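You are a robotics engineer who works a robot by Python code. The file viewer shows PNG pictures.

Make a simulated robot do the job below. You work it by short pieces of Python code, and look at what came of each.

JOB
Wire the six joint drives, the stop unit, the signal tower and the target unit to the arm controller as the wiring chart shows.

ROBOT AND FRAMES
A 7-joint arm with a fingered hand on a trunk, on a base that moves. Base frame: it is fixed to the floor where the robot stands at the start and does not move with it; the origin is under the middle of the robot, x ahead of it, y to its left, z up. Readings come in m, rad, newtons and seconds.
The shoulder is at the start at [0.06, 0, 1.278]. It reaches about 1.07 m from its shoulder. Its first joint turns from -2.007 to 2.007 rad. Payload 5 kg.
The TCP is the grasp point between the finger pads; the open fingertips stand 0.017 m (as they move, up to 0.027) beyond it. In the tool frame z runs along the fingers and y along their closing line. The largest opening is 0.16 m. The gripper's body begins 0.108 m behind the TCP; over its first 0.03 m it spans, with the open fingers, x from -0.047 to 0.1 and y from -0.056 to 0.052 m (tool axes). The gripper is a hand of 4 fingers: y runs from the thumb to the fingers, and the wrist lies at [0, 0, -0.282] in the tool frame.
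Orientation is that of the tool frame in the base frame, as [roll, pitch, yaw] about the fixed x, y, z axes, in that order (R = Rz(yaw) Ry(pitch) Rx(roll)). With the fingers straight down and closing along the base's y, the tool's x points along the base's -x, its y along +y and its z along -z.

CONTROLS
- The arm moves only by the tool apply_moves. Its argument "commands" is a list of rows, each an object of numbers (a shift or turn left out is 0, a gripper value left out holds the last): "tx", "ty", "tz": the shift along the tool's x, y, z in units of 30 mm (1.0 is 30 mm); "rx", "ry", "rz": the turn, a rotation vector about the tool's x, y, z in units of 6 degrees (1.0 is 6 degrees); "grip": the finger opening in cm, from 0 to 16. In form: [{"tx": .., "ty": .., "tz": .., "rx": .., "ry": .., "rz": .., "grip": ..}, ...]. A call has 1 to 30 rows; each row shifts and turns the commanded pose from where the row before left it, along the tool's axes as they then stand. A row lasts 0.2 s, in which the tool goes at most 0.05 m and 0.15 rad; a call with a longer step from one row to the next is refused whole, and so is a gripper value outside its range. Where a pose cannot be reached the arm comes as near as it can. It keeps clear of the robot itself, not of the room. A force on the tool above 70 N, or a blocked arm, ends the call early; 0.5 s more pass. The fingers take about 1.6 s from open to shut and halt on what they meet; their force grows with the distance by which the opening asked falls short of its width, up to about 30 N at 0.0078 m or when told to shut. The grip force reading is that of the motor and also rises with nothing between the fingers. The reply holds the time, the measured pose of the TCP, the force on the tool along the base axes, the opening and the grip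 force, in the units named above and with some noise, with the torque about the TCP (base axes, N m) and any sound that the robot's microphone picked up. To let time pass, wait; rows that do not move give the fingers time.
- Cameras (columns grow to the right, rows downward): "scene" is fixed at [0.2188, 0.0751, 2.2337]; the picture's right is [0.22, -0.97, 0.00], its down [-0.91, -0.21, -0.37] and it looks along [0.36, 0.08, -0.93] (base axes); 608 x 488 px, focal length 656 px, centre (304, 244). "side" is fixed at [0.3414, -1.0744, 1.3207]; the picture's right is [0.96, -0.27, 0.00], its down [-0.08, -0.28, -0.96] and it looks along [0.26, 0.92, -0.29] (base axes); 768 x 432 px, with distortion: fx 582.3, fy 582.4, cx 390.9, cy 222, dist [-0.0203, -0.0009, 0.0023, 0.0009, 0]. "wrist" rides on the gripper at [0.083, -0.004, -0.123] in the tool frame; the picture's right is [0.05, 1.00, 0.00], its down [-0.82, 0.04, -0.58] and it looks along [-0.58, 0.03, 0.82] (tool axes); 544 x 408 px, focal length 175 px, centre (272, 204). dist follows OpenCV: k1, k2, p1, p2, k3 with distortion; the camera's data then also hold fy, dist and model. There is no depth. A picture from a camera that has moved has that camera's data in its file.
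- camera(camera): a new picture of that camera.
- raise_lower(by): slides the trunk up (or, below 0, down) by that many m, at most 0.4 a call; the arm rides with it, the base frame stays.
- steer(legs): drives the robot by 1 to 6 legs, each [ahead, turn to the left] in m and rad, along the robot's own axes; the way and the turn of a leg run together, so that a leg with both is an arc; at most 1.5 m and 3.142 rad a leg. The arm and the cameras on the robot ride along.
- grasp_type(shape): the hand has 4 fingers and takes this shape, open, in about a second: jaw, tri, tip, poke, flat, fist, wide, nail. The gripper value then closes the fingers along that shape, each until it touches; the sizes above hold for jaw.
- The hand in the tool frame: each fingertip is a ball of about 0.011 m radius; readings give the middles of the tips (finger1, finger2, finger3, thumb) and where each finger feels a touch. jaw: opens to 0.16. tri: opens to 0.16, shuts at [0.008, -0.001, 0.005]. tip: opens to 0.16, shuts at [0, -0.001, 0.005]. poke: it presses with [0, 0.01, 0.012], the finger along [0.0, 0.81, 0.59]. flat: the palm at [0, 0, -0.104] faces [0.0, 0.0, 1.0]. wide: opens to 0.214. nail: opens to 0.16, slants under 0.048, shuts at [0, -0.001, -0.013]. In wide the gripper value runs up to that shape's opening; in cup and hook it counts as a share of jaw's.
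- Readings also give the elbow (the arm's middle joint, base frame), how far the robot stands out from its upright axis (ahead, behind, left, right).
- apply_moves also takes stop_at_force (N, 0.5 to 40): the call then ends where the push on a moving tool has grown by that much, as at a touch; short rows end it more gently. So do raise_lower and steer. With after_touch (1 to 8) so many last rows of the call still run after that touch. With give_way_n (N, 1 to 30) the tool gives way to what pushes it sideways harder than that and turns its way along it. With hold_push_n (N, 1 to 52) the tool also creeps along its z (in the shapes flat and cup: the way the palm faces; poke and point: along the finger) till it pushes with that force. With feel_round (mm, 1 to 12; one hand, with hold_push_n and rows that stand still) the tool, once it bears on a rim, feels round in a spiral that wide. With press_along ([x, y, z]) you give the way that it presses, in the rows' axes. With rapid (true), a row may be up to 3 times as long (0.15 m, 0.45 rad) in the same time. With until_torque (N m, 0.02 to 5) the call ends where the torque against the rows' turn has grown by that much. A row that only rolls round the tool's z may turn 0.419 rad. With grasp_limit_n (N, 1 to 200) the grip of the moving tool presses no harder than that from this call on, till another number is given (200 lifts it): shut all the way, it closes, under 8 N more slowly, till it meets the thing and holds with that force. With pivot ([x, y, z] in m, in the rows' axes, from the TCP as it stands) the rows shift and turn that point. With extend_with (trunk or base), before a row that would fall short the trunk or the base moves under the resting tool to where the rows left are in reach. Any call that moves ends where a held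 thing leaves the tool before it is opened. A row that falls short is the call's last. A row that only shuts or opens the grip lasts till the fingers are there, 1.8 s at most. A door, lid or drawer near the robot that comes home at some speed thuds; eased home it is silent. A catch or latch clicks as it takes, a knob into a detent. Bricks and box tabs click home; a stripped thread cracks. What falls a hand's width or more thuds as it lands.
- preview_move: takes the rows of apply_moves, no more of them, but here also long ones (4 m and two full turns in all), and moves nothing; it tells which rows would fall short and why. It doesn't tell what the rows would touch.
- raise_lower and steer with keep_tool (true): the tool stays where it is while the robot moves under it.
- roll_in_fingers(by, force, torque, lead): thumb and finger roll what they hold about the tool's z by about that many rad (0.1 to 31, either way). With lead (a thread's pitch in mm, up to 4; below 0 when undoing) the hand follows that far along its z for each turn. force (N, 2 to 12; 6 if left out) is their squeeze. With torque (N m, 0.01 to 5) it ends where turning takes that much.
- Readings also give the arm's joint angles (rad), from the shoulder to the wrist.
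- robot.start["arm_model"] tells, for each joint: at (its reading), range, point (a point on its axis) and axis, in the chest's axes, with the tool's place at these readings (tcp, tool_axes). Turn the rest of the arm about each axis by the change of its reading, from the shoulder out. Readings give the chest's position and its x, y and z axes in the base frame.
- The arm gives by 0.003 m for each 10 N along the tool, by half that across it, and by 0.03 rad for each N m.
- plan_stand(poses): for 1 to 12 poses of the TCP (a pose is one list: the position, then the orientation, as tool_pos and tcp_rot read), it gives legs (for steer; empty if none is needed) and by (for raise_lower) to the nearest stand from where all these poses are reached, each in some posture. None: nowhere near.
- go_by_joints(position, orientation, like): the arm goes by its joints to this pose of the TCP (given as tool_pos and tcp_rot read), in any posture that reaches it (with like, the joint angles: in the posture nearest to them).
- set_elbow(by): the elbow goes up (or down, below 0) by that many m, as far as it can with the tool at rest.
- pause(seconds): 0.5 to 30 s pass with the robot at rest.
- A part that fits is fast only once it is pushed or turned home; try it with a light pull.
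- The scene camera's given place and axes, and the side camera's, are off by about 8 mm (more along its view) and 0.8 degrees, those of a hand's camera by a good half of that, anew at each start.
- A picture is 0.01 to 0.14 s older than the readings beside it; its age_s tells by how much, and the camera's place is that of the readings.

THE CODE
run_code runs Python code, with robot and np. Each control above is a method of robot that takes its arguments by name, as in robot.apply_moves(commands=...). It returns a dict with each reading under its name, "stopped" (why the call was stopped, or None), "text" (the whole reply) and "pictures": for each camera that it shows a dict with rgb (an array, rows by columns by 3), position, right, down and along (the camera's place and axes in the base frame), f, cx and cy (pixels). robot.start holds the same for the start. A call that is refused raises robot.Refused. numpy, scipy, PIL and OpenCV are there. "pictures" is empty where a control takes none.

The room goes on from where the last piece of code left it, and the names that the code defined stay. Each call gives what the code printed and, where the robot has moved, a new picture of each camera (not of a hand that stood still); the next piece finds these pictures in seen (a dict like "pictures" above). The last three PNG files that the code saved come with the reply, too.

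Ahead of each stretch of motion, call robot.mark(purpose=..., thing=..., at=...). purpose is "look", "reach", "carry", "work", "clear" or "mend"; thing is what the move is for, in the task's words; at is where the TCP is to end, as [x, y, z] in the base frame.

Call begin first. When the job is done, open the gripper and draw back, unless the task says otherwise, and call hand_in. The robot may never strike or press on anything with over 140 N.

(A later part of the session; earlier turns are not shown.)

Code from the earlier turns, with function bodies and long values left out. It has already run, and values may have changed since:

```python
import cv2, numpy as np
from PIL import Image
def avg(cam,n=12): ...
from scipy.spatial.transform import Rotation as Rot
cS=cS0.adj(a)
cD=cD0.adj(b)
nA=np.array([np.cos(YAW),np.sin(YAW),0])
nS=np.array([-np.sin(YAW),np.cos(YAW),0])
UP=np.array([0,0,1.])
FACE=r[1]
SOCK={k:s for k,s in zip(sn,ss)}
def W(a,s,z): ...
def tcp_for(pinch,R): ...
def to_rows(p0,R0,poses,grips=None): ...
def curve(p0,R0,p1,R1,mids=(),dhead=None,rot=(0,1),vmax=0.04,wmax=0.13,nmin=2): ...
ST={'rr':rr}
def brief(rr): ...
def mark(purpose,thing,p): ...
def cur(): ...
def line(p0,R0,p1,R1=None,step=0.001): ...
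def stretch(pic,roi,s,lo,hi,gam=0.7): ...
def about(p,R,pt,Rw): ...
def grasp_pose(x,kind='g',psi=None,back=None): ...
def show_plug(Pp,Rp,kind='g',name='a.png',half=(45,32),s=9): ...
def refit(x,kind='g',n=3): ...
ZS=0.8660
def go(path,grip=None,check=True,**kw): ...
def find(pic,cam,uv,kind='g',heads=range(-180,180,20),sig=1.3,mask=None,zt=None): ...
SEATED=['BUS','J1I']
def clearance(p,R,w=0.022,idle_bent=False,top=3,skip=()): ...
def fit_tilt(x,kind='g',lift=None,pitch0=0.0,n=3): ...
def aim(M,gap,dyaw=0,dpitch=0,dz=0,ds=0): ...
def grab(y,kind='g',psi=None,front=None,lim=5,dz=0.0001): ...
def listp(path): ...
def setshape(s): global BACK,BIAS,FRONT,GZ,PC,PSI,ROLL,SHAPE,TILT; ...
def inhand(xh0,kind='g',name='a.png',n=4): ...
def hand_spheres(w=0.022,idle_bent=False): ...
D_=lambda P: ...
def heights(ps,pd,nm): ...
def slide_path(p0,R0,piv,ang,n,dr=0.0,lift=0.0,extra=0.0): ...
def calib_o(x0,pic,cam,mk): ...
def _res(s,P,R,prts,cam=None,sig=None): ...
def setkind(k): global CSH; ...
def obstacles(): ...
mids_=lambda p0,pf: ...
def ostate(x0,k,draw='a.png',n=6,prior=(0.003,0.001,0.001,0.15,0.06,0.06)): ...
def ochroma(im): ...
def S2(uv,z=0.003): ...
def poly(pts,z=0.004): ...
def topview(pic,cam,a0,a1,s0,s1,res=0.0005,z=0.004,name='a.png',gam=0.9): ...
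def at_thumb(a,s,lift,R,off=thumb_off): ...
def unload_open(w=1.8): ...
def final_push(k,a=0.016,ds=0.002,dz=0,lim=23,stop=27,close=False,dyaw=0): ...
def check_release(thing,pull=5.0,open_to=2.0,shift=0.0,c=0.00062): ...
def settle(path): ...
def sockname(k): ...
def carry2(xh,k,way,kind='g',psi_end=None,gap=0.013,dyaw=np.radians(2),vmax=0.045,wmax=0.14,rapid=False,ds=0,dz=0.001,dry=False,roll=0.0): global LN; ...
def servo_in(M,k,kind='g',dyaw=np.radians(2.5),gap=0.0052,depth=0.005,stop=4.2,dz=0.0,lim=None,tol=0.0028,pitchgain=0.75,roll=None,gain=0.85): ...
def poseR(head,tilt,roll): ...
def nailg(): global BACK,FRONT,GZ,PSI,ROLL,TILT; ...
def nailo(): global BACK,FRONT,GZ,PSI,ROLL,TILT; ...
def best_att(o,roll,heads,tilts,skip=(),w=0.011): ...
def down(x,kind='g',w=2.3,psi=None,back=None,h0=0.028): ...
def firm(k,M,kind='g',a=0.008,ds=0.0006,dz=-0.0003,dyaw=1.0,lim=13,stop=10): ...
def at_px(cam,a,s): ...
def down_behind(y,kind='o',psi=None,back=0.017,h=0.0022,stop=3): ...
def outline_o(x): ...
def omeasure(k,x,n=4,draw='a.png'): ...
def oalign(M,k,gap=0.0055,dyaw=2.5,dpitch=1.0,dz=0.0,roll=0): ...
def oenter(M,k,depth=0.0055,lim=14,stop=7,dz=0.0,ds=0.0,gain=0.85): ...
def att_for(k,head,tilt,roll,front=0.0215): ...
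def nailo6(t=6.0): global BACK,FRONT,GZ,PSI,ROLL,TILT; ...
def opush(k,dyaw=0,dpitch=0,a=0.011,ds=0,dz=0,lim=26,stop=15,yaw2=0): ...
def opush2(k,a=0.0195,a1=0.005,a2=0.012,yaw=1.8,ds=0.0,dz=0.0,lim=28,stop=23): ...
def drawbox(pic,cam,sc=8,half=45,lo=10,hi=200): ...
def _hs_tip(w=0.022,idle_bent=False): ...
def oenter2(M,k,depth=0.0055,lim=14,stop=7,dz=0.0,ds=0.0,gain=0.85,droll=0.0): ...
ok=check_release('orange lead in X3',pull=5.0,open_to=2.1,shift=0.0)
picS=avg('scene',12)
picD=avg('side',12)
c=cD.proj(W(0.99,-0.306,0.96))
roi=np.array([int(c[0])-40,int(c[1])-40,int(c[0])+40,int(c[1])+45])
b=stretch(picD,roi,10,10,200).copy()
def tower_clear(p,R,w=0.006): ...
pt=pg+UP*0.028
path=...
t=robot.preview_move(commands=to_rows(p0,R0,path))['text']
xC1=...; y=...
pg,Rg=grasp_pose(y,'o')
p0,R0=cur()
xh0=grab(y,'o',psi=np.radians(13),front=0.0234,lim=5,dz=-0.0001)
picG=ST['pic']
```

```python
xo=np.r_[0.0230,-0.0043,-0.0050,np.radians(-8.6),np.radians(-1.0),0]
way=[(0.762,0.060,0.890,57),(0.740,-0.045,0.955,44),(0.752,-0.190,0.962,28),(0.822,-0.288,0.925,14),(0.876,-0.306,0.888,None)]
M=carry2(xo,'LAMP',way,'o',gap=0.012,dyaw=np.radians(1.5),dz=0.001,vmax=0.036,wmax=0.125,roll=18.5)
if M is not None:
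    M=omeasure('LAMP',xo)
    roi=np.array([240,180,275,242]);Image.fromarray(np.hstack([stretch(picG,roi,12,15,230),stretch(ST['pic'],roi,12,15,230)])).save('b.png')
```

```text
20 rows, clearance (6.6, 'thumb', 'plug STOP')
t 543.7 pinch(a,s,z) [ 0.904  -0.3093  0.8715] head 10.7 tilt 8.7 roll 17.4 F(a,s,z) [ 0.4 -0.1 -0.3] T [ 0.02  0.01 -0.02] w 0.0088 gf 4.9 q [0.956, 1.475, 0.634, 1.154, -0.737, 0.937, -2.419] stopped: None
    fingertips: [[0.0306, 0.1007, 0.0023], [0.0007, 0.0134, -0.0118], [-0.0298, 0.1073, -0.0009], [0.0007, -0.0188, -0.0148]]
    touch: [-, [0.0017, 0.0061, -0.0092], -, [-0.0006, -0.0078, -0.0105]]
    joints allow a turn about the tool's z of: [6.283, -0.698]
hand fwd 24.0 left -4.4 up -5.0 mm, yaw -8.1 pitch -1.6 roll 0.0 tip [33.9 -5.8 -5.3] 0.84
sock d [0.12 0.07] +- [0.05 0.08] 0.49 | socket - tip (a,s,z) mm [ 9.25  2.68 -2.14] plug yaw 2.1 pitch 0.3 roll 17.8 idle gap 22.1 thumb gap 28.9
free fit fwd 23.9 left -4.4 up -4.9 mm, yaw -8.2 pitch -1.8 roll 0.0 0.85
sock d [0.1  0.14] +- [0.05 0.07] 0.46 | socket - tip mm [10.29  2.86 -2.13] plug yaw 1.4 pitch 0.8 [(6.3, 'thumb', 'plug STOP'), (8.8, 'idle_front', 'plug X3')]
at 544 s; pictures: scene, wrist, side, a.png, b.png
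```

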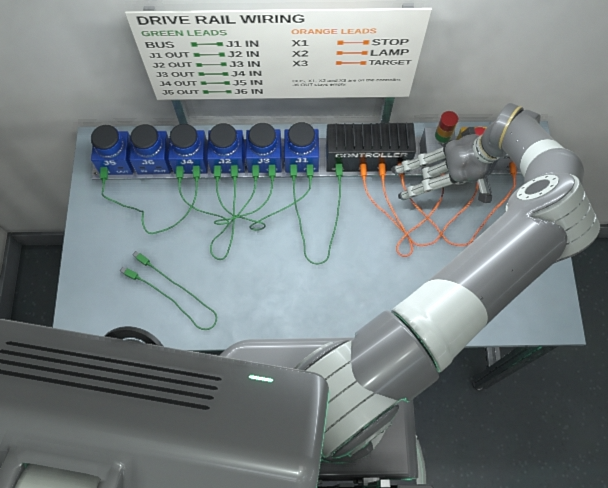

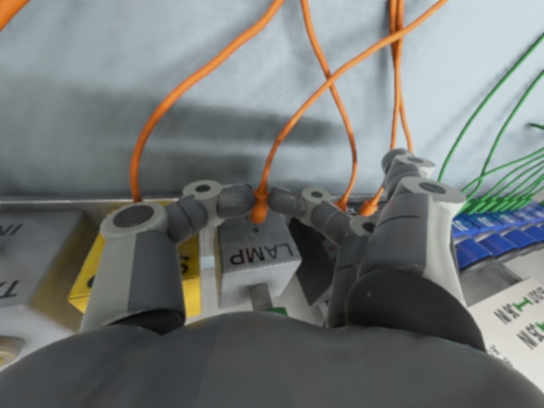

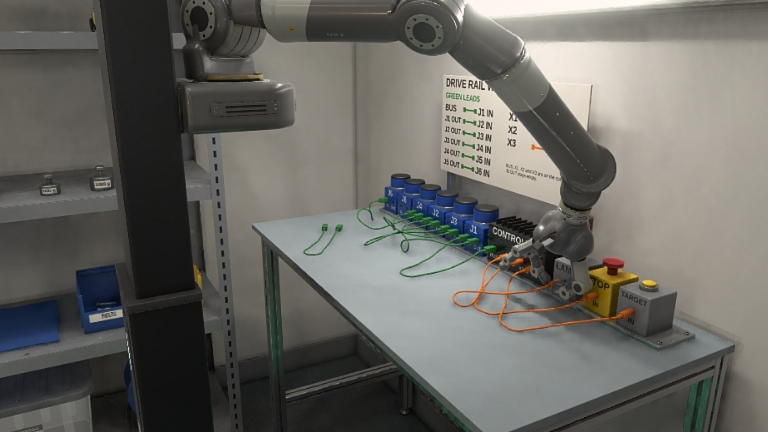

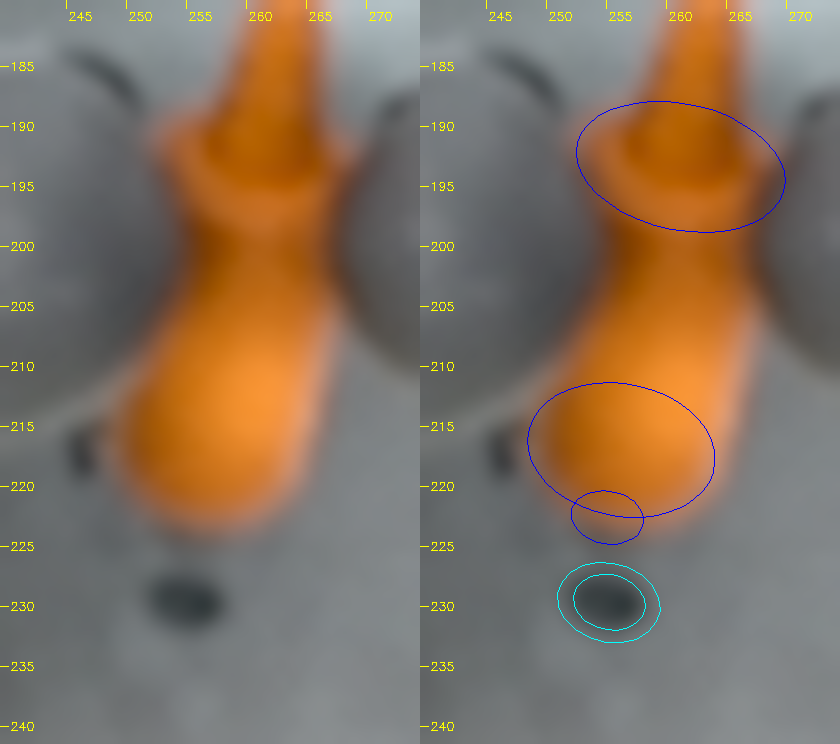

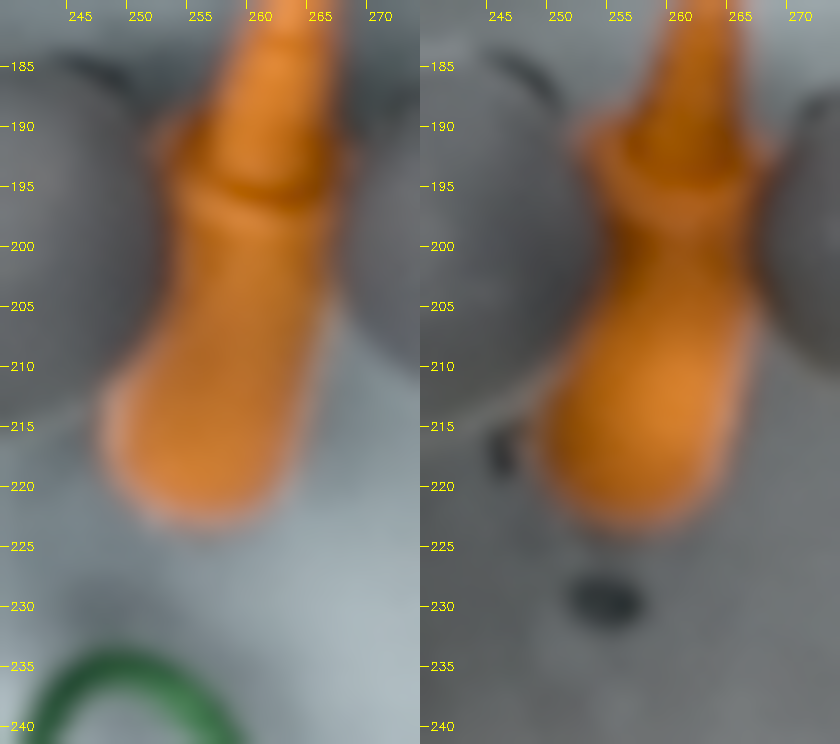

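```python
xo=np.r_[0.0236,-0.00435,-0.0051,np.radians(-8.2),np.radians(-1.0),0]
M=omeasure('LAMP',xo,draw=None)
for roll in (17,18,19):
  for dp in (1,2):
    p1,R1=aim(M,-0.0098,dyaw=np.radians(2.8),dpitch=np.radians(dp));p1,R1=about(p1,R1,M['so'],Rot.from_rotvec(nA*np.radians(roll)).as_matrix());print(roll,dp,[c for c in clearance(p1,R1,w=0.006,idle_bent=True,top=6) if c[2]!='tower'],tower_clear(p1,R1))
print(robot.preview_move(commands=to_rows(*cur(),line(*cur(),p1+nA*0.014,R1,step=0.01)))['text'])
```

```text
free fit fwd 24.1 left -4.4 up -5.0 mm, yaw -8.1 pitch -1.7 roll -0.0 0.84
sock d [0.1  0.14] +- [0.05 0.07] 0.49 | socket - tip mm [ 9.69  2.71 -2.08] plug yaw 1.8 pitch 0.9 [(6.3, 'thumb', 'plug STOP'), (8.8, 'idle_front', 'plug X3')]
17 1 [(-0.5, 'thumbk2', 'STOP'), (0.7, 'idle_front', 'plug X3'), (0.8, 'idle_front', 'controller'), (3.3, 'thumbk2', 'plug STOP'), (3.9, 'thumbk1', 'LAMP')] [(1.0, 'box', 'tower'), (27.7, 'thumb', 'button')]
17 2 [(0.1, 'thumbk2', 'STOP'), (0.4, 'idle_front', 'plug X3'), (0.6, 'idle_front', 'controller'), (2.9, 'thumbk2', 'plug STOP'), (3.9, 'thumbk1', 'LAMP')] [(2.5, 'box', 'tower'), (28.9, 'thumb', 'button')]
18 1 [(-0.5, 'thumbk2', 'STOP'), (0.8, 'idle_front', 'controller'), (2.1, 'thumbk2', 'plug STOP'), (2.4, 'idle_front', 'plug X3'), (3.8, 'thumbk1', 'LAMP')] [(2.4, 'box', 'tower'), (27.6, 'thumb', 'button')]
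18 2 [(0.1, 'thumbk2', 'STOP'), (0.6, 'idle_front', 'controller'), (1.8, 'thumbk2', 'plug STOP'), (2.1, 'idle_front', 'plug X3'), (3.8, 'thumbk1', 'LAMP')] [(3.8, 'box', 'tower'), (28.9, 'thumb', 'button')]
19 1 [(-0.5, 'thumbk2', 'STOP'), (0.8, 'idle_front', 'controller'), (0.9, 'thumbk2', 'plug STOP'), (3.7, 'thumbk1', 'LAMP'), (4.1, 'idle_front', 'plug X3')] [(3.8, 'box', 'tower'), (27.7, 'palm', 'button')]
19 2 [(0.1, 'thumbk2', 'STOP'), (0.6, 'idle_front', 'controller'), (0.8, 'thumbk2', 'plug STOP'), (3.8, 'idle_front', 'plug X3'), (3.8, 'thumbk1', 'LAMP')] [(5.2, 'box', 'tower'), (28.9, 'palm', 'button')]
every row is in reach
fingertips at the last pose, as now bent (base frame): [[0.915, 0.003, 0.881], [0.977, -0.065, 0.872], [0.968, 0.029, 0.897], [0.99, -0.094, 0.864]]
at 544 s; pictures: scene, wrist, side
```

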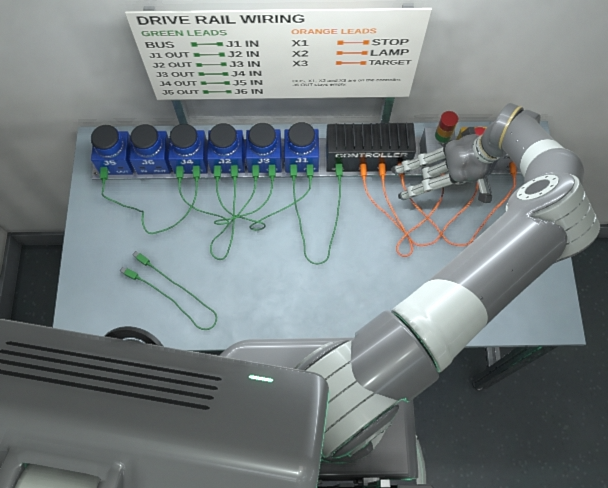

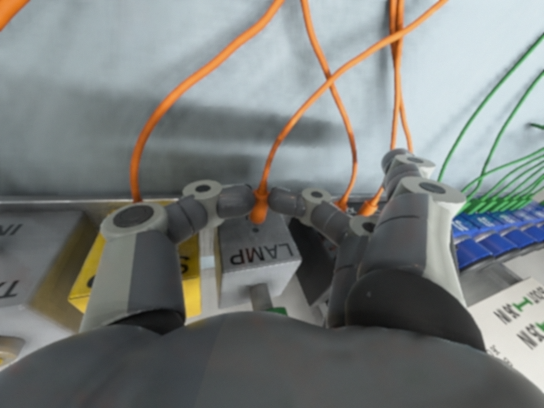

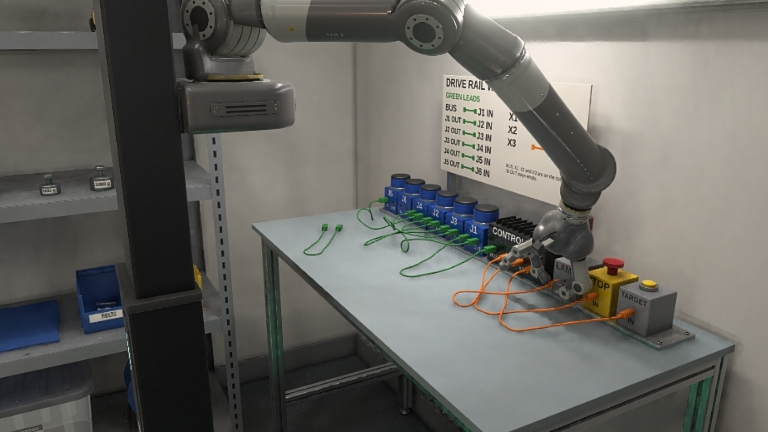

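```python
M2=oalign(M,'LAMP',gap=0.006,dyaw=1.5,dpitch=1.6,roll=18.2)
```

```text
t 544.6 pinch(a,s,z) [ 0.9081 -0.3062  0.8687] head 10.0 tilt 9.8 roll 17.7 F(a,s,z) [0.  0.6 0.1] T [ 0.   -0.03 -0.02] w 0.0088 gf 4.9 q [0.965, 1.482, 0.641, 1.162, -0.726, 0.909, -2.403] stopped: None
    fingertips: [[0.0306, 0.1007, 0.0023], [0.0007, 0.0134, -0.0118], [-0.0298, 0.1073, -0.0009], [0.0007, -0.0188, -0.0148]]
    touch: [-, [0.0004, 0.0054, -0.0106], -, [-0.0021, -0.0078, -0.0107]]
    joints allow a turn about the tool's z of: [6.283, -0.698]
free fit fwd 23.8 left -4.5 up -4.6 mm, yaw -8.4 pitch -1.4 roll 0.0 0.97
sock d [-0.96 -0.04] +- [0.07 0.09] 0.6 | socket - tip mm [ 5.46 -0.88  0.52] plug yaw 0.7 pitch 1.9 [(4.1, 'thumb', 'plug STOP'), (6.5, 'idle_front', 'plug X3')]
at 545 s; pictures: scene, wrist, side, a.png
```

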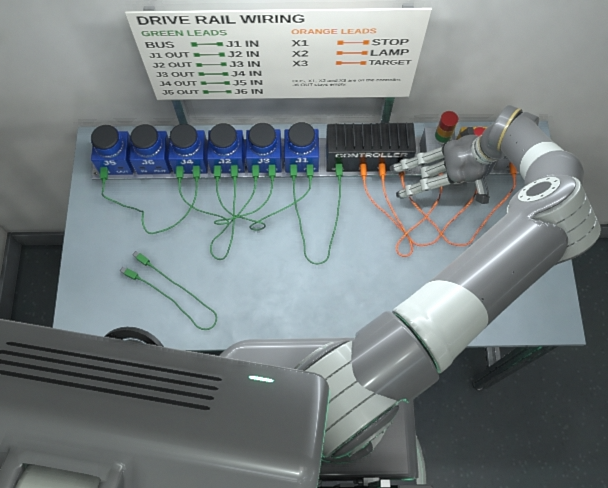

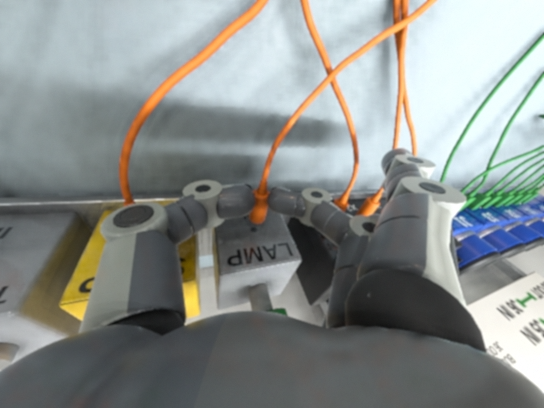

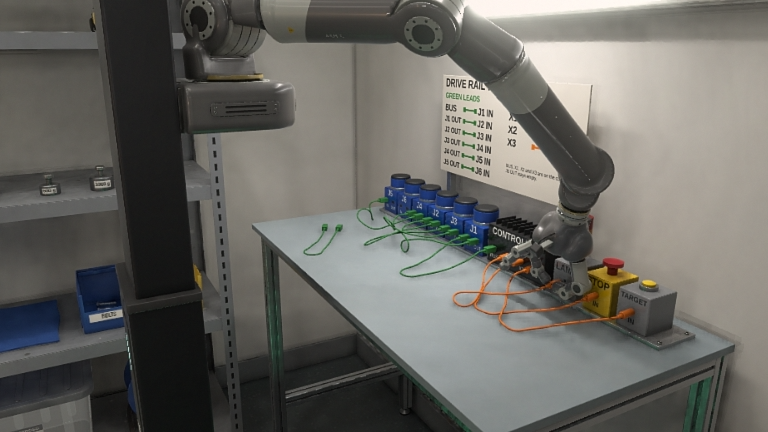

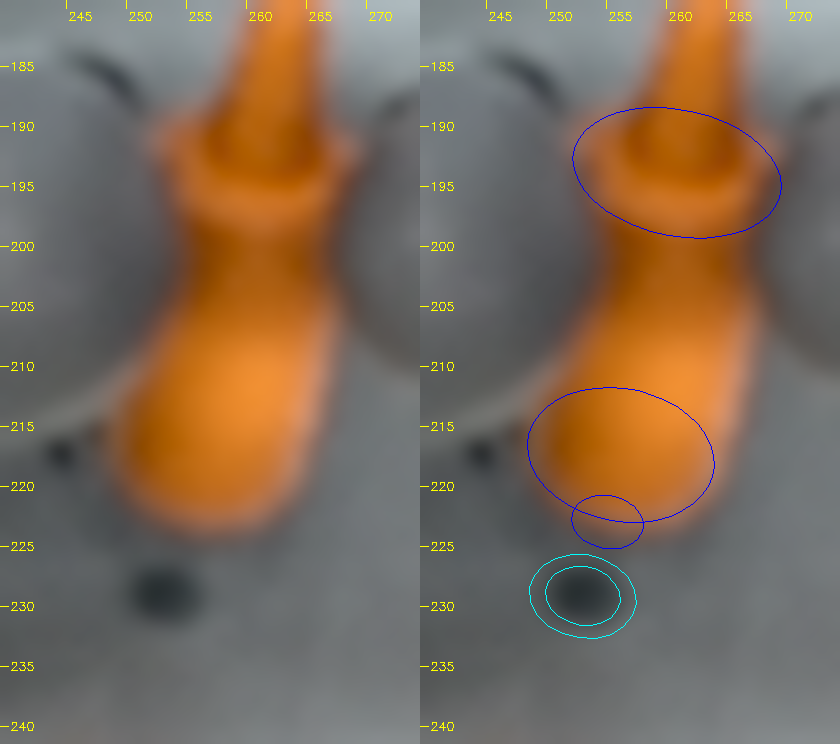

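```python
x3=oenter2(M2,'LAMP',ds=0.0,dz=-0.0002,depth=0.0054);print(tower_clear(ST['p'],ST['R']))
```

```text
t 546.3 pinch(a,s,z) [ 0.9166 -0.3064  0.8694] head 10.0 tilt 9.8 roll 17.8 F(a,s,z) [-4.7 -1.5  0. ] T [ 0.02 -0.04 -0.06] w 0.007 gf 14.5 q [0.946, 1.496, 0.644, 1.121, -0.724, 0.934, -2.414] stopped: None
    fingertips: [[0.03, 0.0959, 0.0043], [-0.0002, 0.012, -0.0121], [-0.0303, 0.1073, -0.0013], [-0.0001, -0.0171, -0.0139]]
    touch: [-, [0.0011, 0.0061, -0.0094], -, [-0.0004, -0.0079, -0.0112]]
    joints allow a turn about the tool's z of: [6.283, -0.698]
fwd 23.7 left -4.4 up -5.0 mm, yaw -8.0 pitch -1.8 roll 0.0 err 0.97 | tip depth 3.4 ds -0.0 dz -0.1 world yaw 1.0 pitch 1.2 [(3.1, 'thumb', 'plug STOP'), (5.2, 'idle_front', 'controller'), (5.5, 'box', 'tower')]
[(8.5, 'box', 'tower'), (34.6, 'palm', 'button')]
at 546 s; pictures: scene, wrist, side, b.png
```

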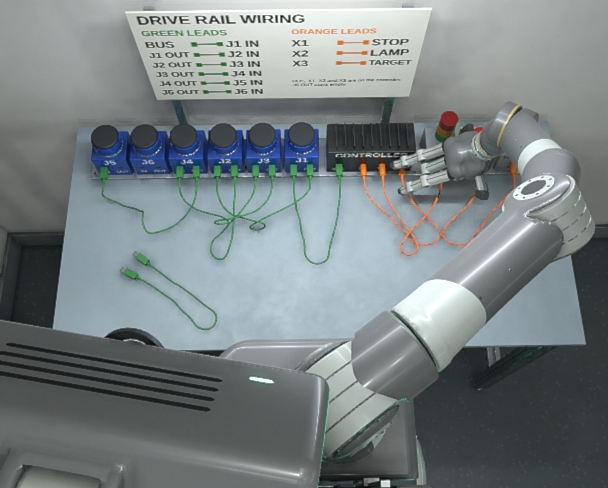

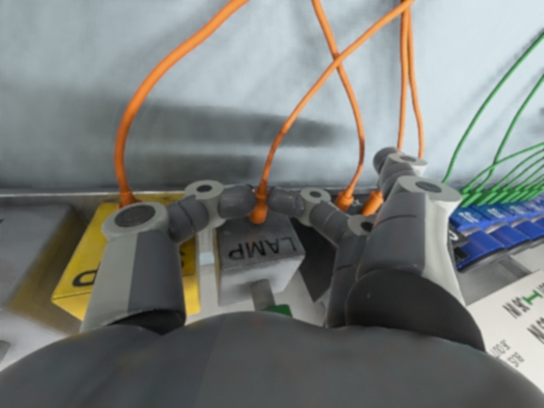

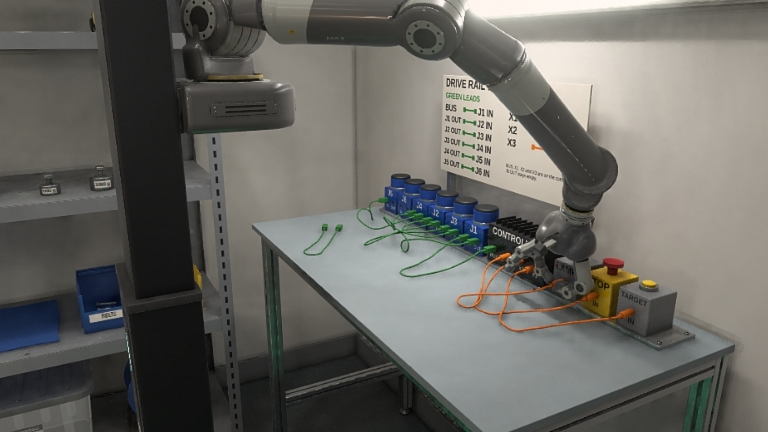

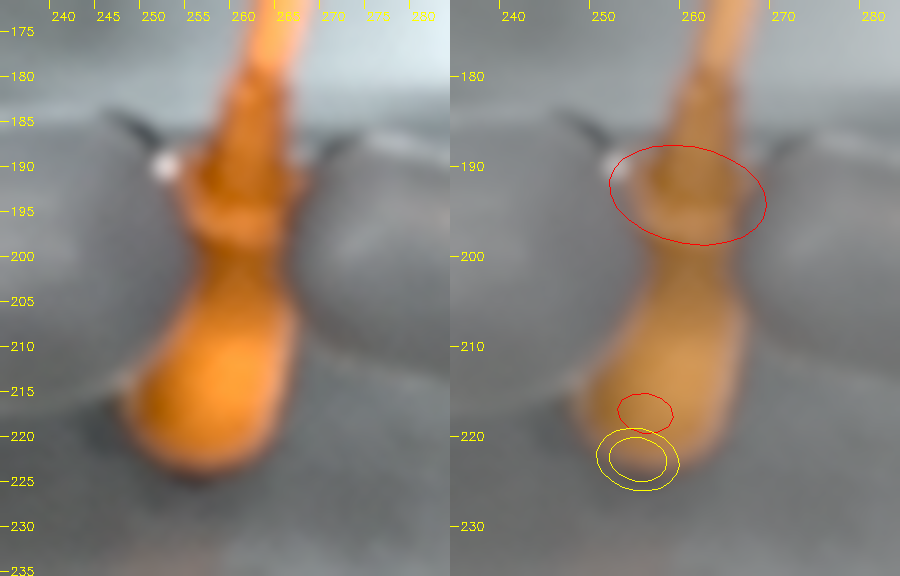

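```python
rr=opush2('LAMP',a=0.018,yaw=1.0,ds=0.0005,dz=0.0006,stop=22)
x4=ostate(xo,'LAMP',draw='b.png',n=3,prior=(0.003,0.001,0.0004,0.15,0.02,0.06));print(tower_clear(ST['p'],ST['R']))
```

```text
t 549.0 pinch(a,s,z) [ 0.9227 -0.3072  0.8678] head 10.6 tilt 10.0 roll 18.1 F(a,s,z) [-8.8 -1.9  4.4] T [-0.02 -0.07 -0.11] w 0.0053 gf 28.0 q [0.932, 1.513, 0.648, 1.077, -0.723, 0.963, -2.443] stopped: stopped in row 11: the force on the tool changed by as much as was asked; the commanded pose now lies on the row's line, as far along as the tool got
    fingertips: [[0.03, 0.0959, 0.0043], [-0.0002, 0.012, -0.0121], [-0.0303, 0.1073, -0.0013], [-0.0004, -0.0156, -0.0142]]
    touch: [-, [0.0004, 0.006, -0.01], -, [-0.0007, -0.0073, -0.0109]]
    joints allow a turn about the tool's z of: [6.283, -0.698]
    heard: snap
    stopped in row 11: the force on the tool changed by as much as was asked; the commanded pose now lies on the row's line, as far along as the tool got
heard snap
fwd 24.7 left -3.2 up -6.3 mm, yaw -6.7 pitch -4.2 roll 0.0 err 1.00 | tip depth 10.2 ds 1.6 dz -2.0 world yaw 3.7 pitch -0.5 [(0.4, 'box', 'tower'), (0.4, 'idle_front', 'controller'), (1.2, 'thumbk2', 'plug STOP')]
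[(4.9, 'box', 'tower'), (28.8, 'palm', 'button')]
at 549 s; pictures: scene, wrist, side, b.png
```

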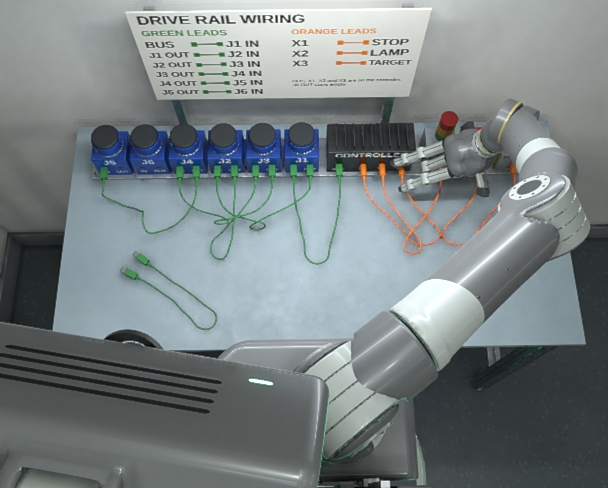

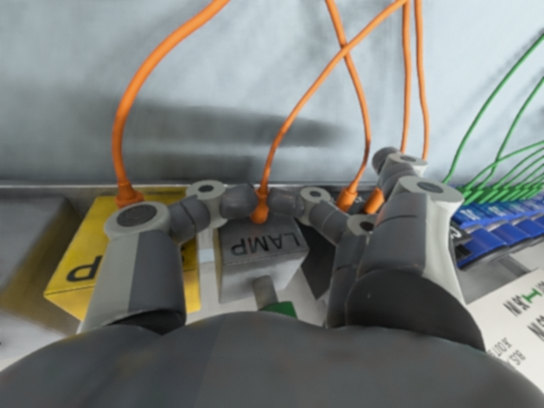

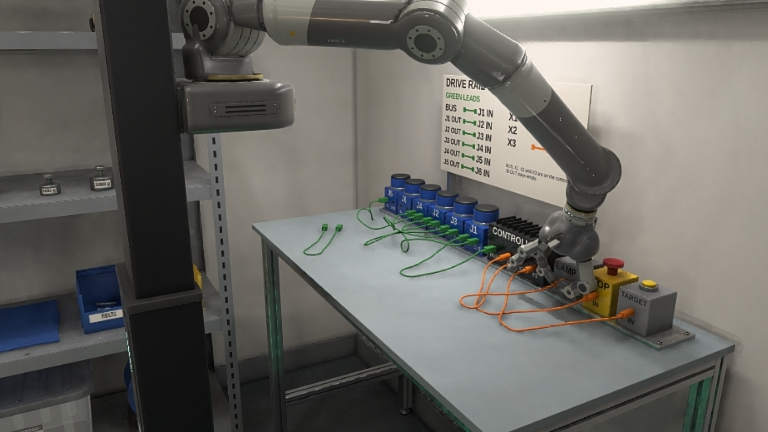

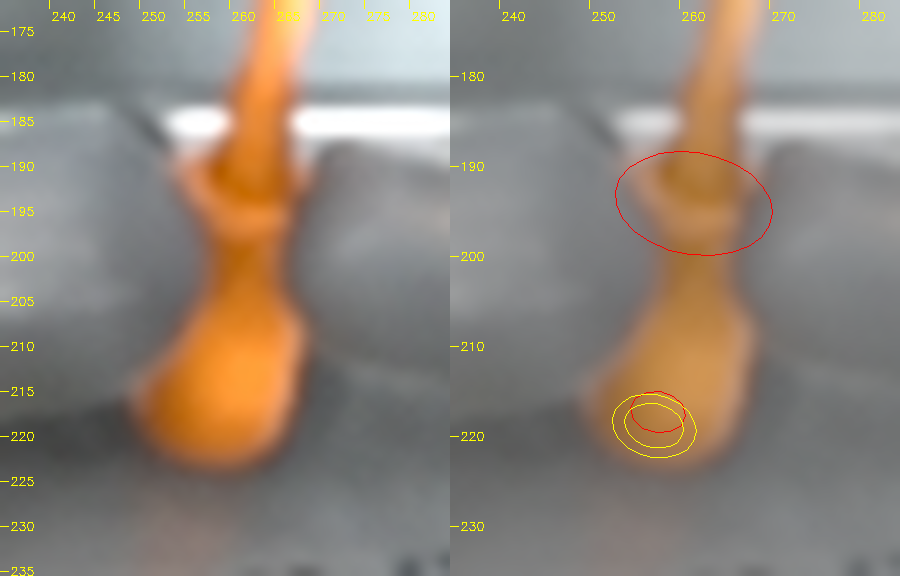

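```python
ok=check_release('orange lead in LAMP',pull=5.0,open_to=1.9,shift=0.0008)
if ok: SEATED.append('LAMP')
picS=avg('scene',12);picD=avg('side',12)
setshape('tip');setkind('g')
xF1=find(picS,cS,at_px(cS,0.734,0.377),'g',heads=(53,));xF2=find(picS,cS,at_px(cS,0.699,0.401),'g',heads=(62,))
topview(picS,cS,0.54,0.95,0.14,0.54,res=0.0005,name='a.png')
def att_g(k,head,tilt,roll=-0.6,front=0.0213,up=0.0075):
    R=poseR(head,tilt,roll);return tcp_for(W(FACE-front,SOCK[k],ZS+up),R),R
S0=list(SEATED)
for k,extra in (('J6I',[]),('J5O',['J6I']),('J5O',[]),('J6I',['J5O'])):
    SEATED[:]=S0+extra
    for tilt in (12,15,18):
        for roll in (-0.6,5,10):
            best=max((clearance(*att_g(k,h,tilt,roll),w=0.0105,idle_bent=True,top=1)[0]+(h,) for h in range(8,17)))
            print(k,extra,'tilt',tilt,'roll',roll,best,clearance(*att_g(k,best[3],tilt,roll),w=0.0105,idle_bent=True,top=3)[1:])
SEATED[:]=S0;setshape('nail')
```

```text
t 550.0 pinch(a,s,z) [ 0.9216 -0.3078  0.868 ] head 10.7 tilt 10.0 roll 18.1 F(a,s,z) [10.  -0.4  0. ] T [ 0.    0.1  -0.02] w 0.0046 gf 28.4 q [0.939, 1.504, 0.648, 1.093, -0.723, 0.955, -2.442] stopped: None
    fingertips: [[0.03, 0.0959, 0.0043], [-0.0003, 0.0121, -0.0127], [-0.0303, 0.1073, -0.0013], [-0.0004, -0.0156, -0.0142]]
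    touch: [-, [0.0009, 0.0064, -0.0101], -, [-0.002, -0.0069, -0.0093]]
    joints allow a turn about the tool's z of: [6.283, -0.698]
pull 10.0 N, moved 0.7 mm
t 551.7 pinch(a,s,z) [ 0.9201 -0.3081  0.8679] head 10.7 tilt 9.8 roll 18.2 F(a,s,z) [0.4 0.2 0.2] T [-0.03 -0.    0.  ] w 0.0197 gf 0.1 q [0.937, 1.506, 0.646, 1.093, -0.723, 0.955, -2.442] stopped: None
    fingertips: [[0.0298, 0.1234, -0.0143], [0.0003, 0.0213, -0.011], [-0.0306, 0.1209, -0.0114], [0.0002, -0.0221, -0.0144]]
    joints allow a turn about the tool's z of: [6.283, -0.698]
found [0.7335 0.3775] head 54.4 err 0.50
found [0.6989 0.4012] head 62.9 err 0.56
J6I [] tilt 12 roll -0.6 (-3.7, 'idle_front', 'plug J5I', 16) [(1.3, 'thumbk1', 'J6'), (1.7, 'idle_front', 'relief J5I')]
J6I [] tilt 12 roll 5 (2.7, 'thumbk1', 'J6', 13) [(3.2, 'idle_front', 'J5'), (4.8, 'idle_front', 'plug J5I')]
J6I [] tilt 12 roll 10 (1.1, 'idle_front', 'J5', 12) [(1.9, 'thumbk2', 'J4'), (2.8, 'thumbk2', 'J6')]
J6I [] tilt 15 roll -0.6 (-2.4, 'idle_front', 'plug J5I', 16) [(2.2, 'thumbk1', 'J6'), (2.9, 'idle_front', 'relief J5I')]
J6I [] tilt 15 roll 5 (3.5, 'idle_front', 'J5', 13) [(3.6, 'thumbk1', 'J6'), (6.2, 'idle_front', 'plug J5I')]
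J6I [] tilt 15 roll 10 (3.0, 'thumbk2', 'J4', 13) [(3.1, 'idle_front', 'J5'), (3.3, 'thumbk1', 'J6')]
J6I [] tilt 18 roll -0.6 (-1.0, 'idle_front', 'plug J5I', 16) [(3.1, 'thumbk1', 'J6'), (4.1, 'idle_front', 'relief J5I')]
J6I [] tilt 18 roll 5 (3.9, 'thumbk1', 'J6', 14) [(5.6, 'idle_front', 'J5'), (7.7, 'idle_front', 'plug J5I')]
J6I [] tilt 18 roll 10 (3.6, 'thumbk1', 'J6', 14) [(4.2, 'thumbk2', 'J4'), (5.1, 'idle_front', 'J5')]
J5O ['J6I'] tilt 12 roll -0.6 (1.3, 'thumbk1', 'J6', 16) [(1.4, 'finger', 'plug J5I'), (4.2, 'thumb', 'J5')]
J5O ['J6I'] tilt 12 roll 5 (2.9, 'finger', 'plug J5I', 12) [(3.3, 'thumbk1', 'J6'), (5.4, 'thumb', 'J5')]
J5O ['J6I'] tilt 12 roll 10 (4.3, 'finger', 'plug J5I', 9) [(5.1, 'thumbk1', 'J6'), (5.3, 'thumbk1', 'plug J6I')]
J5O ['J6I'] tilt 15 roll -0.6 (1.6, 'finger', 'plug J5I', 16) [(2.2, 'thumbk1', 'J6'), (4.3, 'thumb', 'J5')]
J5O ['J6I'] tilt 15 roll 5 (3.0, 'thumbk1', 'J6', 14) [(3.1, 'finger', 'plug J5I'), (4.8, 'thumb', 'J5')]
J5O ['J6I'] tilt 15 roll 10 (4.4, 'finger', 'plug J5I', 10) [(4.5, 'thumbk1', 'plug J6I'), (5.3, 'thumbk1', 'J6')]
J5O ['J6I'] tilt 18 roll -0.6 (1.7, 'finger', 'plug J5I', 16) [(3.1, 'thumbk1', 'J6'), (4.3, 'thumb', 'J5')]
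J5O ['J6I'] tilt 18 roll 5 (3.2, 'finger', 'plug J5I', 15) [(3.2, 'thumbk1', 'J6'), (4.6, 'thumb', 'J5')]
J5O ['J6I'] tilt 18 roll 10 (4.3, 'finger', 'plug J5I', 9) [(4.6, 'thumbk1', 'plug J6I'), (6.5, 'thumb', 'J5')]
J5O [] tilt 12 roll -0.6 (1.3, 'thumbk1', 'J6', 16) [(1.4, 'finger', 'plug J5I'), (4.2, 'thumb', 'J5')]
J5O [] tilt 12 roll 5 (2.9, 'finger', 'plug J5I', 12) [(3.3, 'thumbk1', 'J6'), (5.4, 'thumb', 'J5')]
J5O [] tilt 12 roll 10 (4.3, 'finger', 'plug J5I', 9) [(5.1, 'thumbk1', 'J6'), (6.3, 'thumb', 'J5')]
J5O [] tilt 15 roll -0.6 (1.6, 'finger', 'plug J5I', 16) [(2.2, 'thumbk1', 'J6'), (4.3, 'thumb', 'J5')]
J5O [] tilt 15 roll 5 (3.0, 'thumbk1', 'J6', 14) [(3.1, 'finger', 'plug J5I'), (4.8, 'thumb', 'J5')]
J5O [] tilt 15 roll 10 (4.4, 'finger', 'plug J5I', 11) [(4.6, 'thumbk1', 'J6'), (5.8, 'thumb', 'J5')]
J5O [] tilt 18 roll -0.6 (1.7, 'finger', 'plug J5I', 16) [(3.1, 'thumbk1', 'J6'), (4.3, 'thumb', 'J5')]
J5O [] tilt 18 roll 5 (3.2, 'finger', 'plug J5I', 15) [(3.2, 'thumbk1', 'J6'), (4.6, 'thumb', 'J5')]
J5O [] tilt 18 roll 10 (4.5, 'finger', 'plug J5I', 12) [(4.9, 'thumbk1', 'J6'), (5.6, 'thumb', 'J5')]
J6I ['J5O'] tilt 12 roll -0.6 (-3.7, 'idle_front', 'plug J5I', 16) [(1.3, 'thumbk1', 'J6'), (1.7, 'idle_front', 'relief J5I')]
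J6I ['J5O'] tilt 12 roll 5 (2.7, 'thumbk1', 'J6', 13) [(3.2, 'idle_front', 'J5'), (4.8, 'idle_front', 'plug J5I')]
J6I ['J5O'] tilt 12 roll 10 (1.1, 'idle_front', 'J5', 12) [(1.9, 'thumbk2', 'J4'), (2.8, 'thumbk2', 'J6')]
J6I ['J5O'] tilt 15 roll -0.6 (-2.4, 'idle_front', 'plug J5I', 16) [(2.2, 'thumbk1', 'J6'), (2.9, 'idle_front', 'relief J5I')]
J6I ['J5O'] tilt 15 roll 5 (3.5, 'idle_front', 'J5', 13) [(3.6, 'thumbk1', 'J6'), (6.2, 'idle_front', 'plug J5I')]
J6I ['J5O'] tilt 15 roll 10 (3.0, 'thumbk2', 'J4', 13) [(3.1, 'idle_front', 'J5'), (3.3, 'thumbk1', 'J6')]
J6I ['J5O'] tilt 18 roll -0.6 (-1.0, 'idle_front', 'plug J5I', 16) [(3.1, 'thumbk1', 'J6'), (4.1, 'idle_front', 'relief J5I')]
J6I ['J5O'] tilt 18 roll 5 (3.9, 'thumbk1', 'J6', 14) [(5.6, 'idle_front', 'J5'), (7.7, 'idle_front', 'plug J5I')]
J6I ['J5O'] tilt 18 roll 10 (3.6, 'thumbk1', 'J6', 14) [(4.2, 'thumbk2', 'J4'), (5.1, 'idle_front', 'J5')]
at 552 s; pictures: scene, wrist, side, a.png
```

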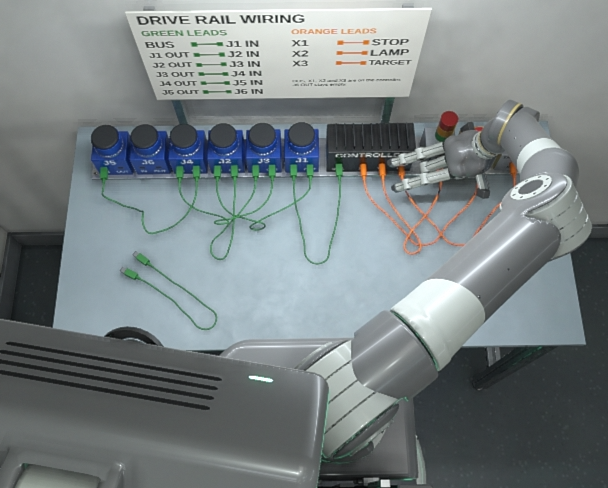

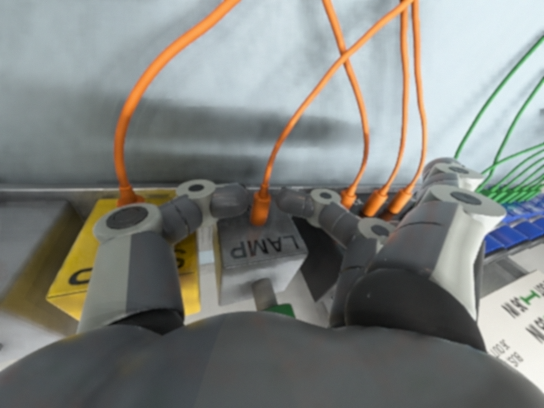

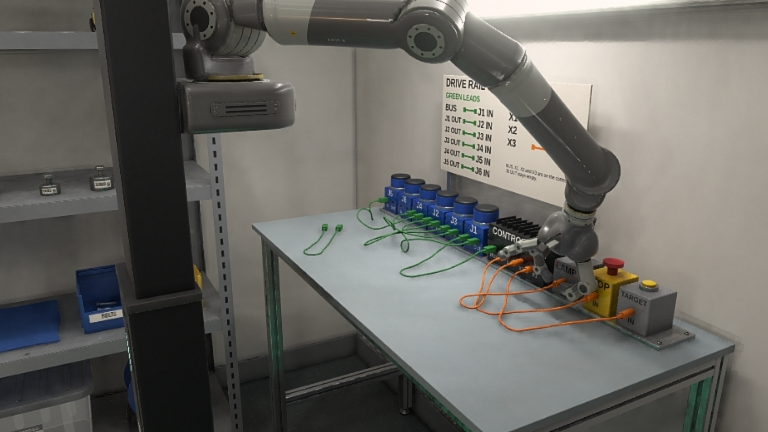

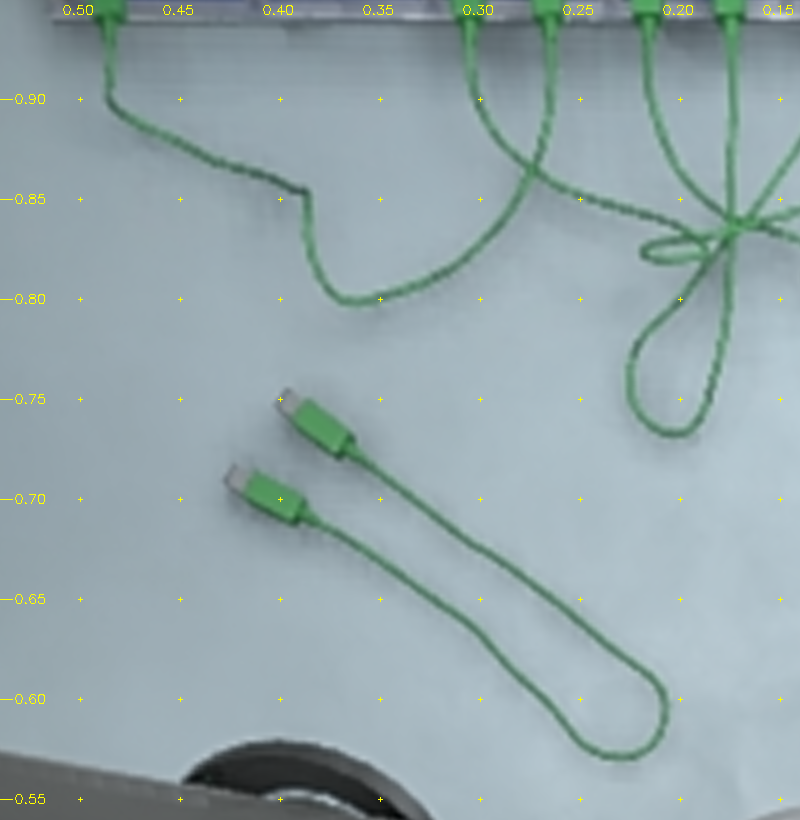

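```python
setshape('tip');setkind('g');pg,Rg=grasp_pose(xF1,'g');setshape('nail')
p0,R0=cur();pt=pg+UP*0.05
path=curve(p0,R0,pt,Rg,mids=[p0+UP*0.075-nA*0.06-nS*0.01,p0+UP*0.11-nA*0.20+nS*0.04,pt+UP*0.10-nA*0.02-nS*0.12],rot=(0.15,0.95),vmax=0.048)
listp(path);print([clearance(*q,w=0.02,top=1) for q in path[:6]],[tower_clear(*q,w=0.02)[0] for q in path[:3]]);t=robot.preview_move(commands=to_rows(p0,R0,path))['text'];print(t)
if t.startswith('every'):
    mark('reach','green lead for J6 IN',pg)
    rr=go(path)
    rr=robot.grasp_type(shape='tip');ST['rr']=rr;setshape('tip');setkind('g');brief(rr)
    xF1,_=refit(xF1,'g');y,xh=fit_tilt(xF1,'g');show_plug(*ST['plug'],'g','a.png')
```

```text
[[ 0.907 -0.309  0.883 10.604]
 [ 0.878 -0.302  0.907 10.604]
 [ 0.845 -0.278  0.929 17.234]
 [ 0.817 -0.241  0.943 23.193]
 [ 0.796 -0.2    0.954 28.125]
 [ 0.778 -0.155  0.96  32.389]
 [ 0.764 -0.109  0.965 36.209]
 [ 0.753 -0.062  0.968 39.729]
 [ 0.744 -0.015  0.969 43.043]
 [ 0.737  0.033  0.969 46.224]
 [ 0.731  0.08   0.968 49.327]
 [ 0.727  0.128  0.965 52.405]
 [ 0.724  0.176  0.96  55.514]
 [ 0.722  0.224  0.953 58.72 ]
 [ 0.722  0.271  0.944 62.121]
 [ 0.723  0.317  0.93  65.887]
 [ 0.726  0.352  0.914 67.889]
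 [ 0.728  0.368  0.903 67.889]]
[[(8.3, 'thumb', 'plug LAMP')], [(33.1, 'thumb', 'relief LAMP')], [(60.3, 'thumbk1', 'relief LAMP')], [(88.8, 'thumbk1', 'relief LAMP')], [(110.2, 'thumbk1', 'relief X3')], [(124.3, 'thumbk2', 'controller')]] [(16.8, 'box', 'tower'), (42.5, 'box', 'tower'), (74.6, 'box', 'tower')]
every row is in reach
fingertips at the last pose, as now bent (base frame): [[0.494, 0.517, 0.897], [0.599, 0.531, 0.902], [0.505, 0.575, 0.907], [0.642, 0.524, 0.905]]
t 555.8 pinch(a,s,z) [0.7261 0.3682 0.9019] head 68.2 tilt 11.9 roll -0.1 F(a,s,z) [0.  0.1 0.4] T [ 0.    0.   -0.01] w 0.0192 gf 0.1 q [-0.606, 1.068, 0.183, 1.817, -0.695, 0.119, -1.452] stopped: None
    fingertips: [[0.0304, 0.1237, -0.0153], [0.0003, 0.0213, -0.011], [-0.0301, 0.1242, -0.0144], [-0.0002, -0.0211, -0.0132]]
    joints allow a turn about the tool's z of: [6.283, -2.094]
t 556.7 pinch(a,s,z) [0.7274 0.3715 0.8844] head 68.2 tilt 12.0 roll -0.1 F(a,s,z) [ 0.  -0.4  0.8] T [ 0.02 -0.    0.  ] w 0.1596 gf 0.1 q [-0.606, 1.066, 0.182, 1.819, -0.693, 0.113, -1.45] stopped: None
    fingertips: [[0.0304, 0.1237, -0.0153], [-0.0004, 0.0886, 0.0074], [-0.0301, 0.1242, -0.0144], [0.0, -0.089, 0.0054]]
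plug [0.7324 0.3762] head 53.9 err 1.20 front rel pinch [ 20.   -6.7 -58.2]
plug [0.7325 0.3759 0.8203] head 52.8 pitch 0.9 roll -0.1 | rel. hand yaw -15.2 along 20.9 across -1.7 up -57.8 err 0.49
at 557 s; pictures: scene, wrist, side, a.png
```

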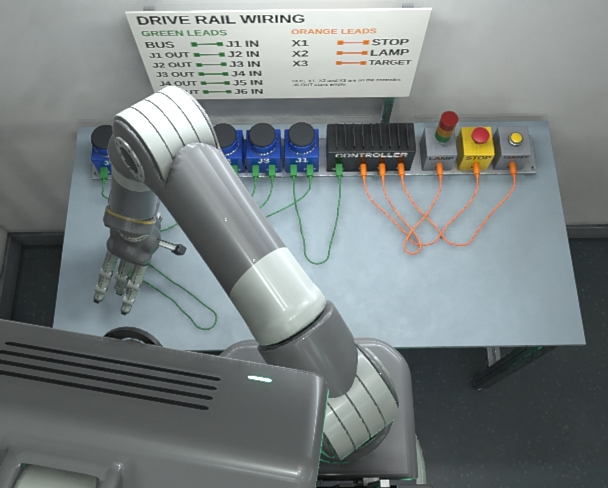

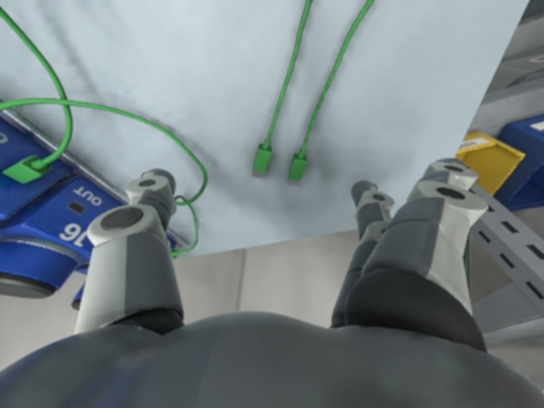

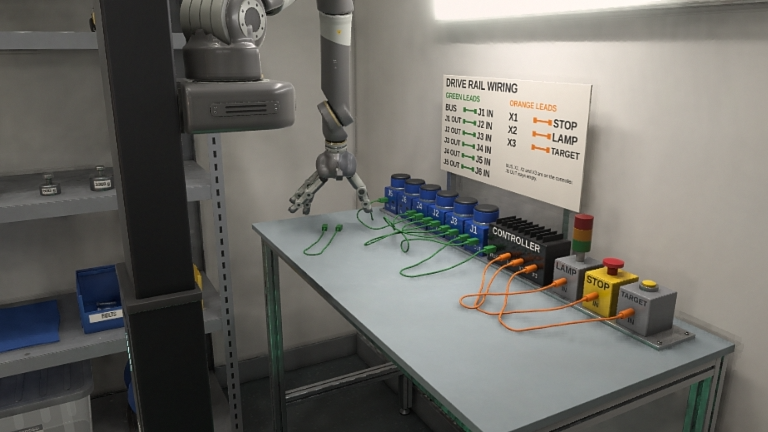

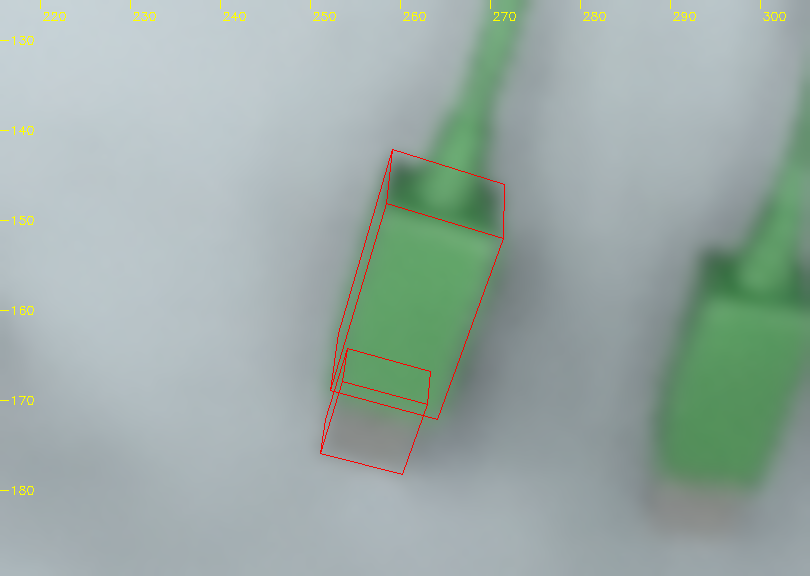

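```python
y=down(y,'g',w=2.15,h0=0.03)
show_plug(*ST['plug'],'g','a.png',half=(55,32),s=8)
```

```text
t 559.6 pinch(a,s,z) [0.7301 0.3699 0.8416] head 66.6 tilt 12.0 roll -0.6 F(a,s,z) [-0.1  0.8  0.1] T [-0.02 -0.01 -0.01] w 0.0203 gf 0.0 q [-0.665, 1.164, 0.113, 1.758, -0.665, 0.042, -1.389] stopped: None
    fingertips: [[0.0302, 0.1216, -0.0128], [0.0006, 0.0121, 0.0036], [-0.0299, 0.1185, -0.0091], [0.0004, -0.0222, 0.0025]]
    joints allow a turn about the tool's z of: [6.283, -2.269]
plug [0.7347 0.3763] head 54.6 err 1.29 front rel pinch [ 22.1  -5.4 -15. ]
plug [0.7354 0.3728 0.8203] head 55.3 pitch -2.2 roll 6.4 | rel. hand yaw -11.1 along 20.2 across -3.5 up -14.0 err 1.80
at 560 s; pictures: scene, wrist, side, a.png
```

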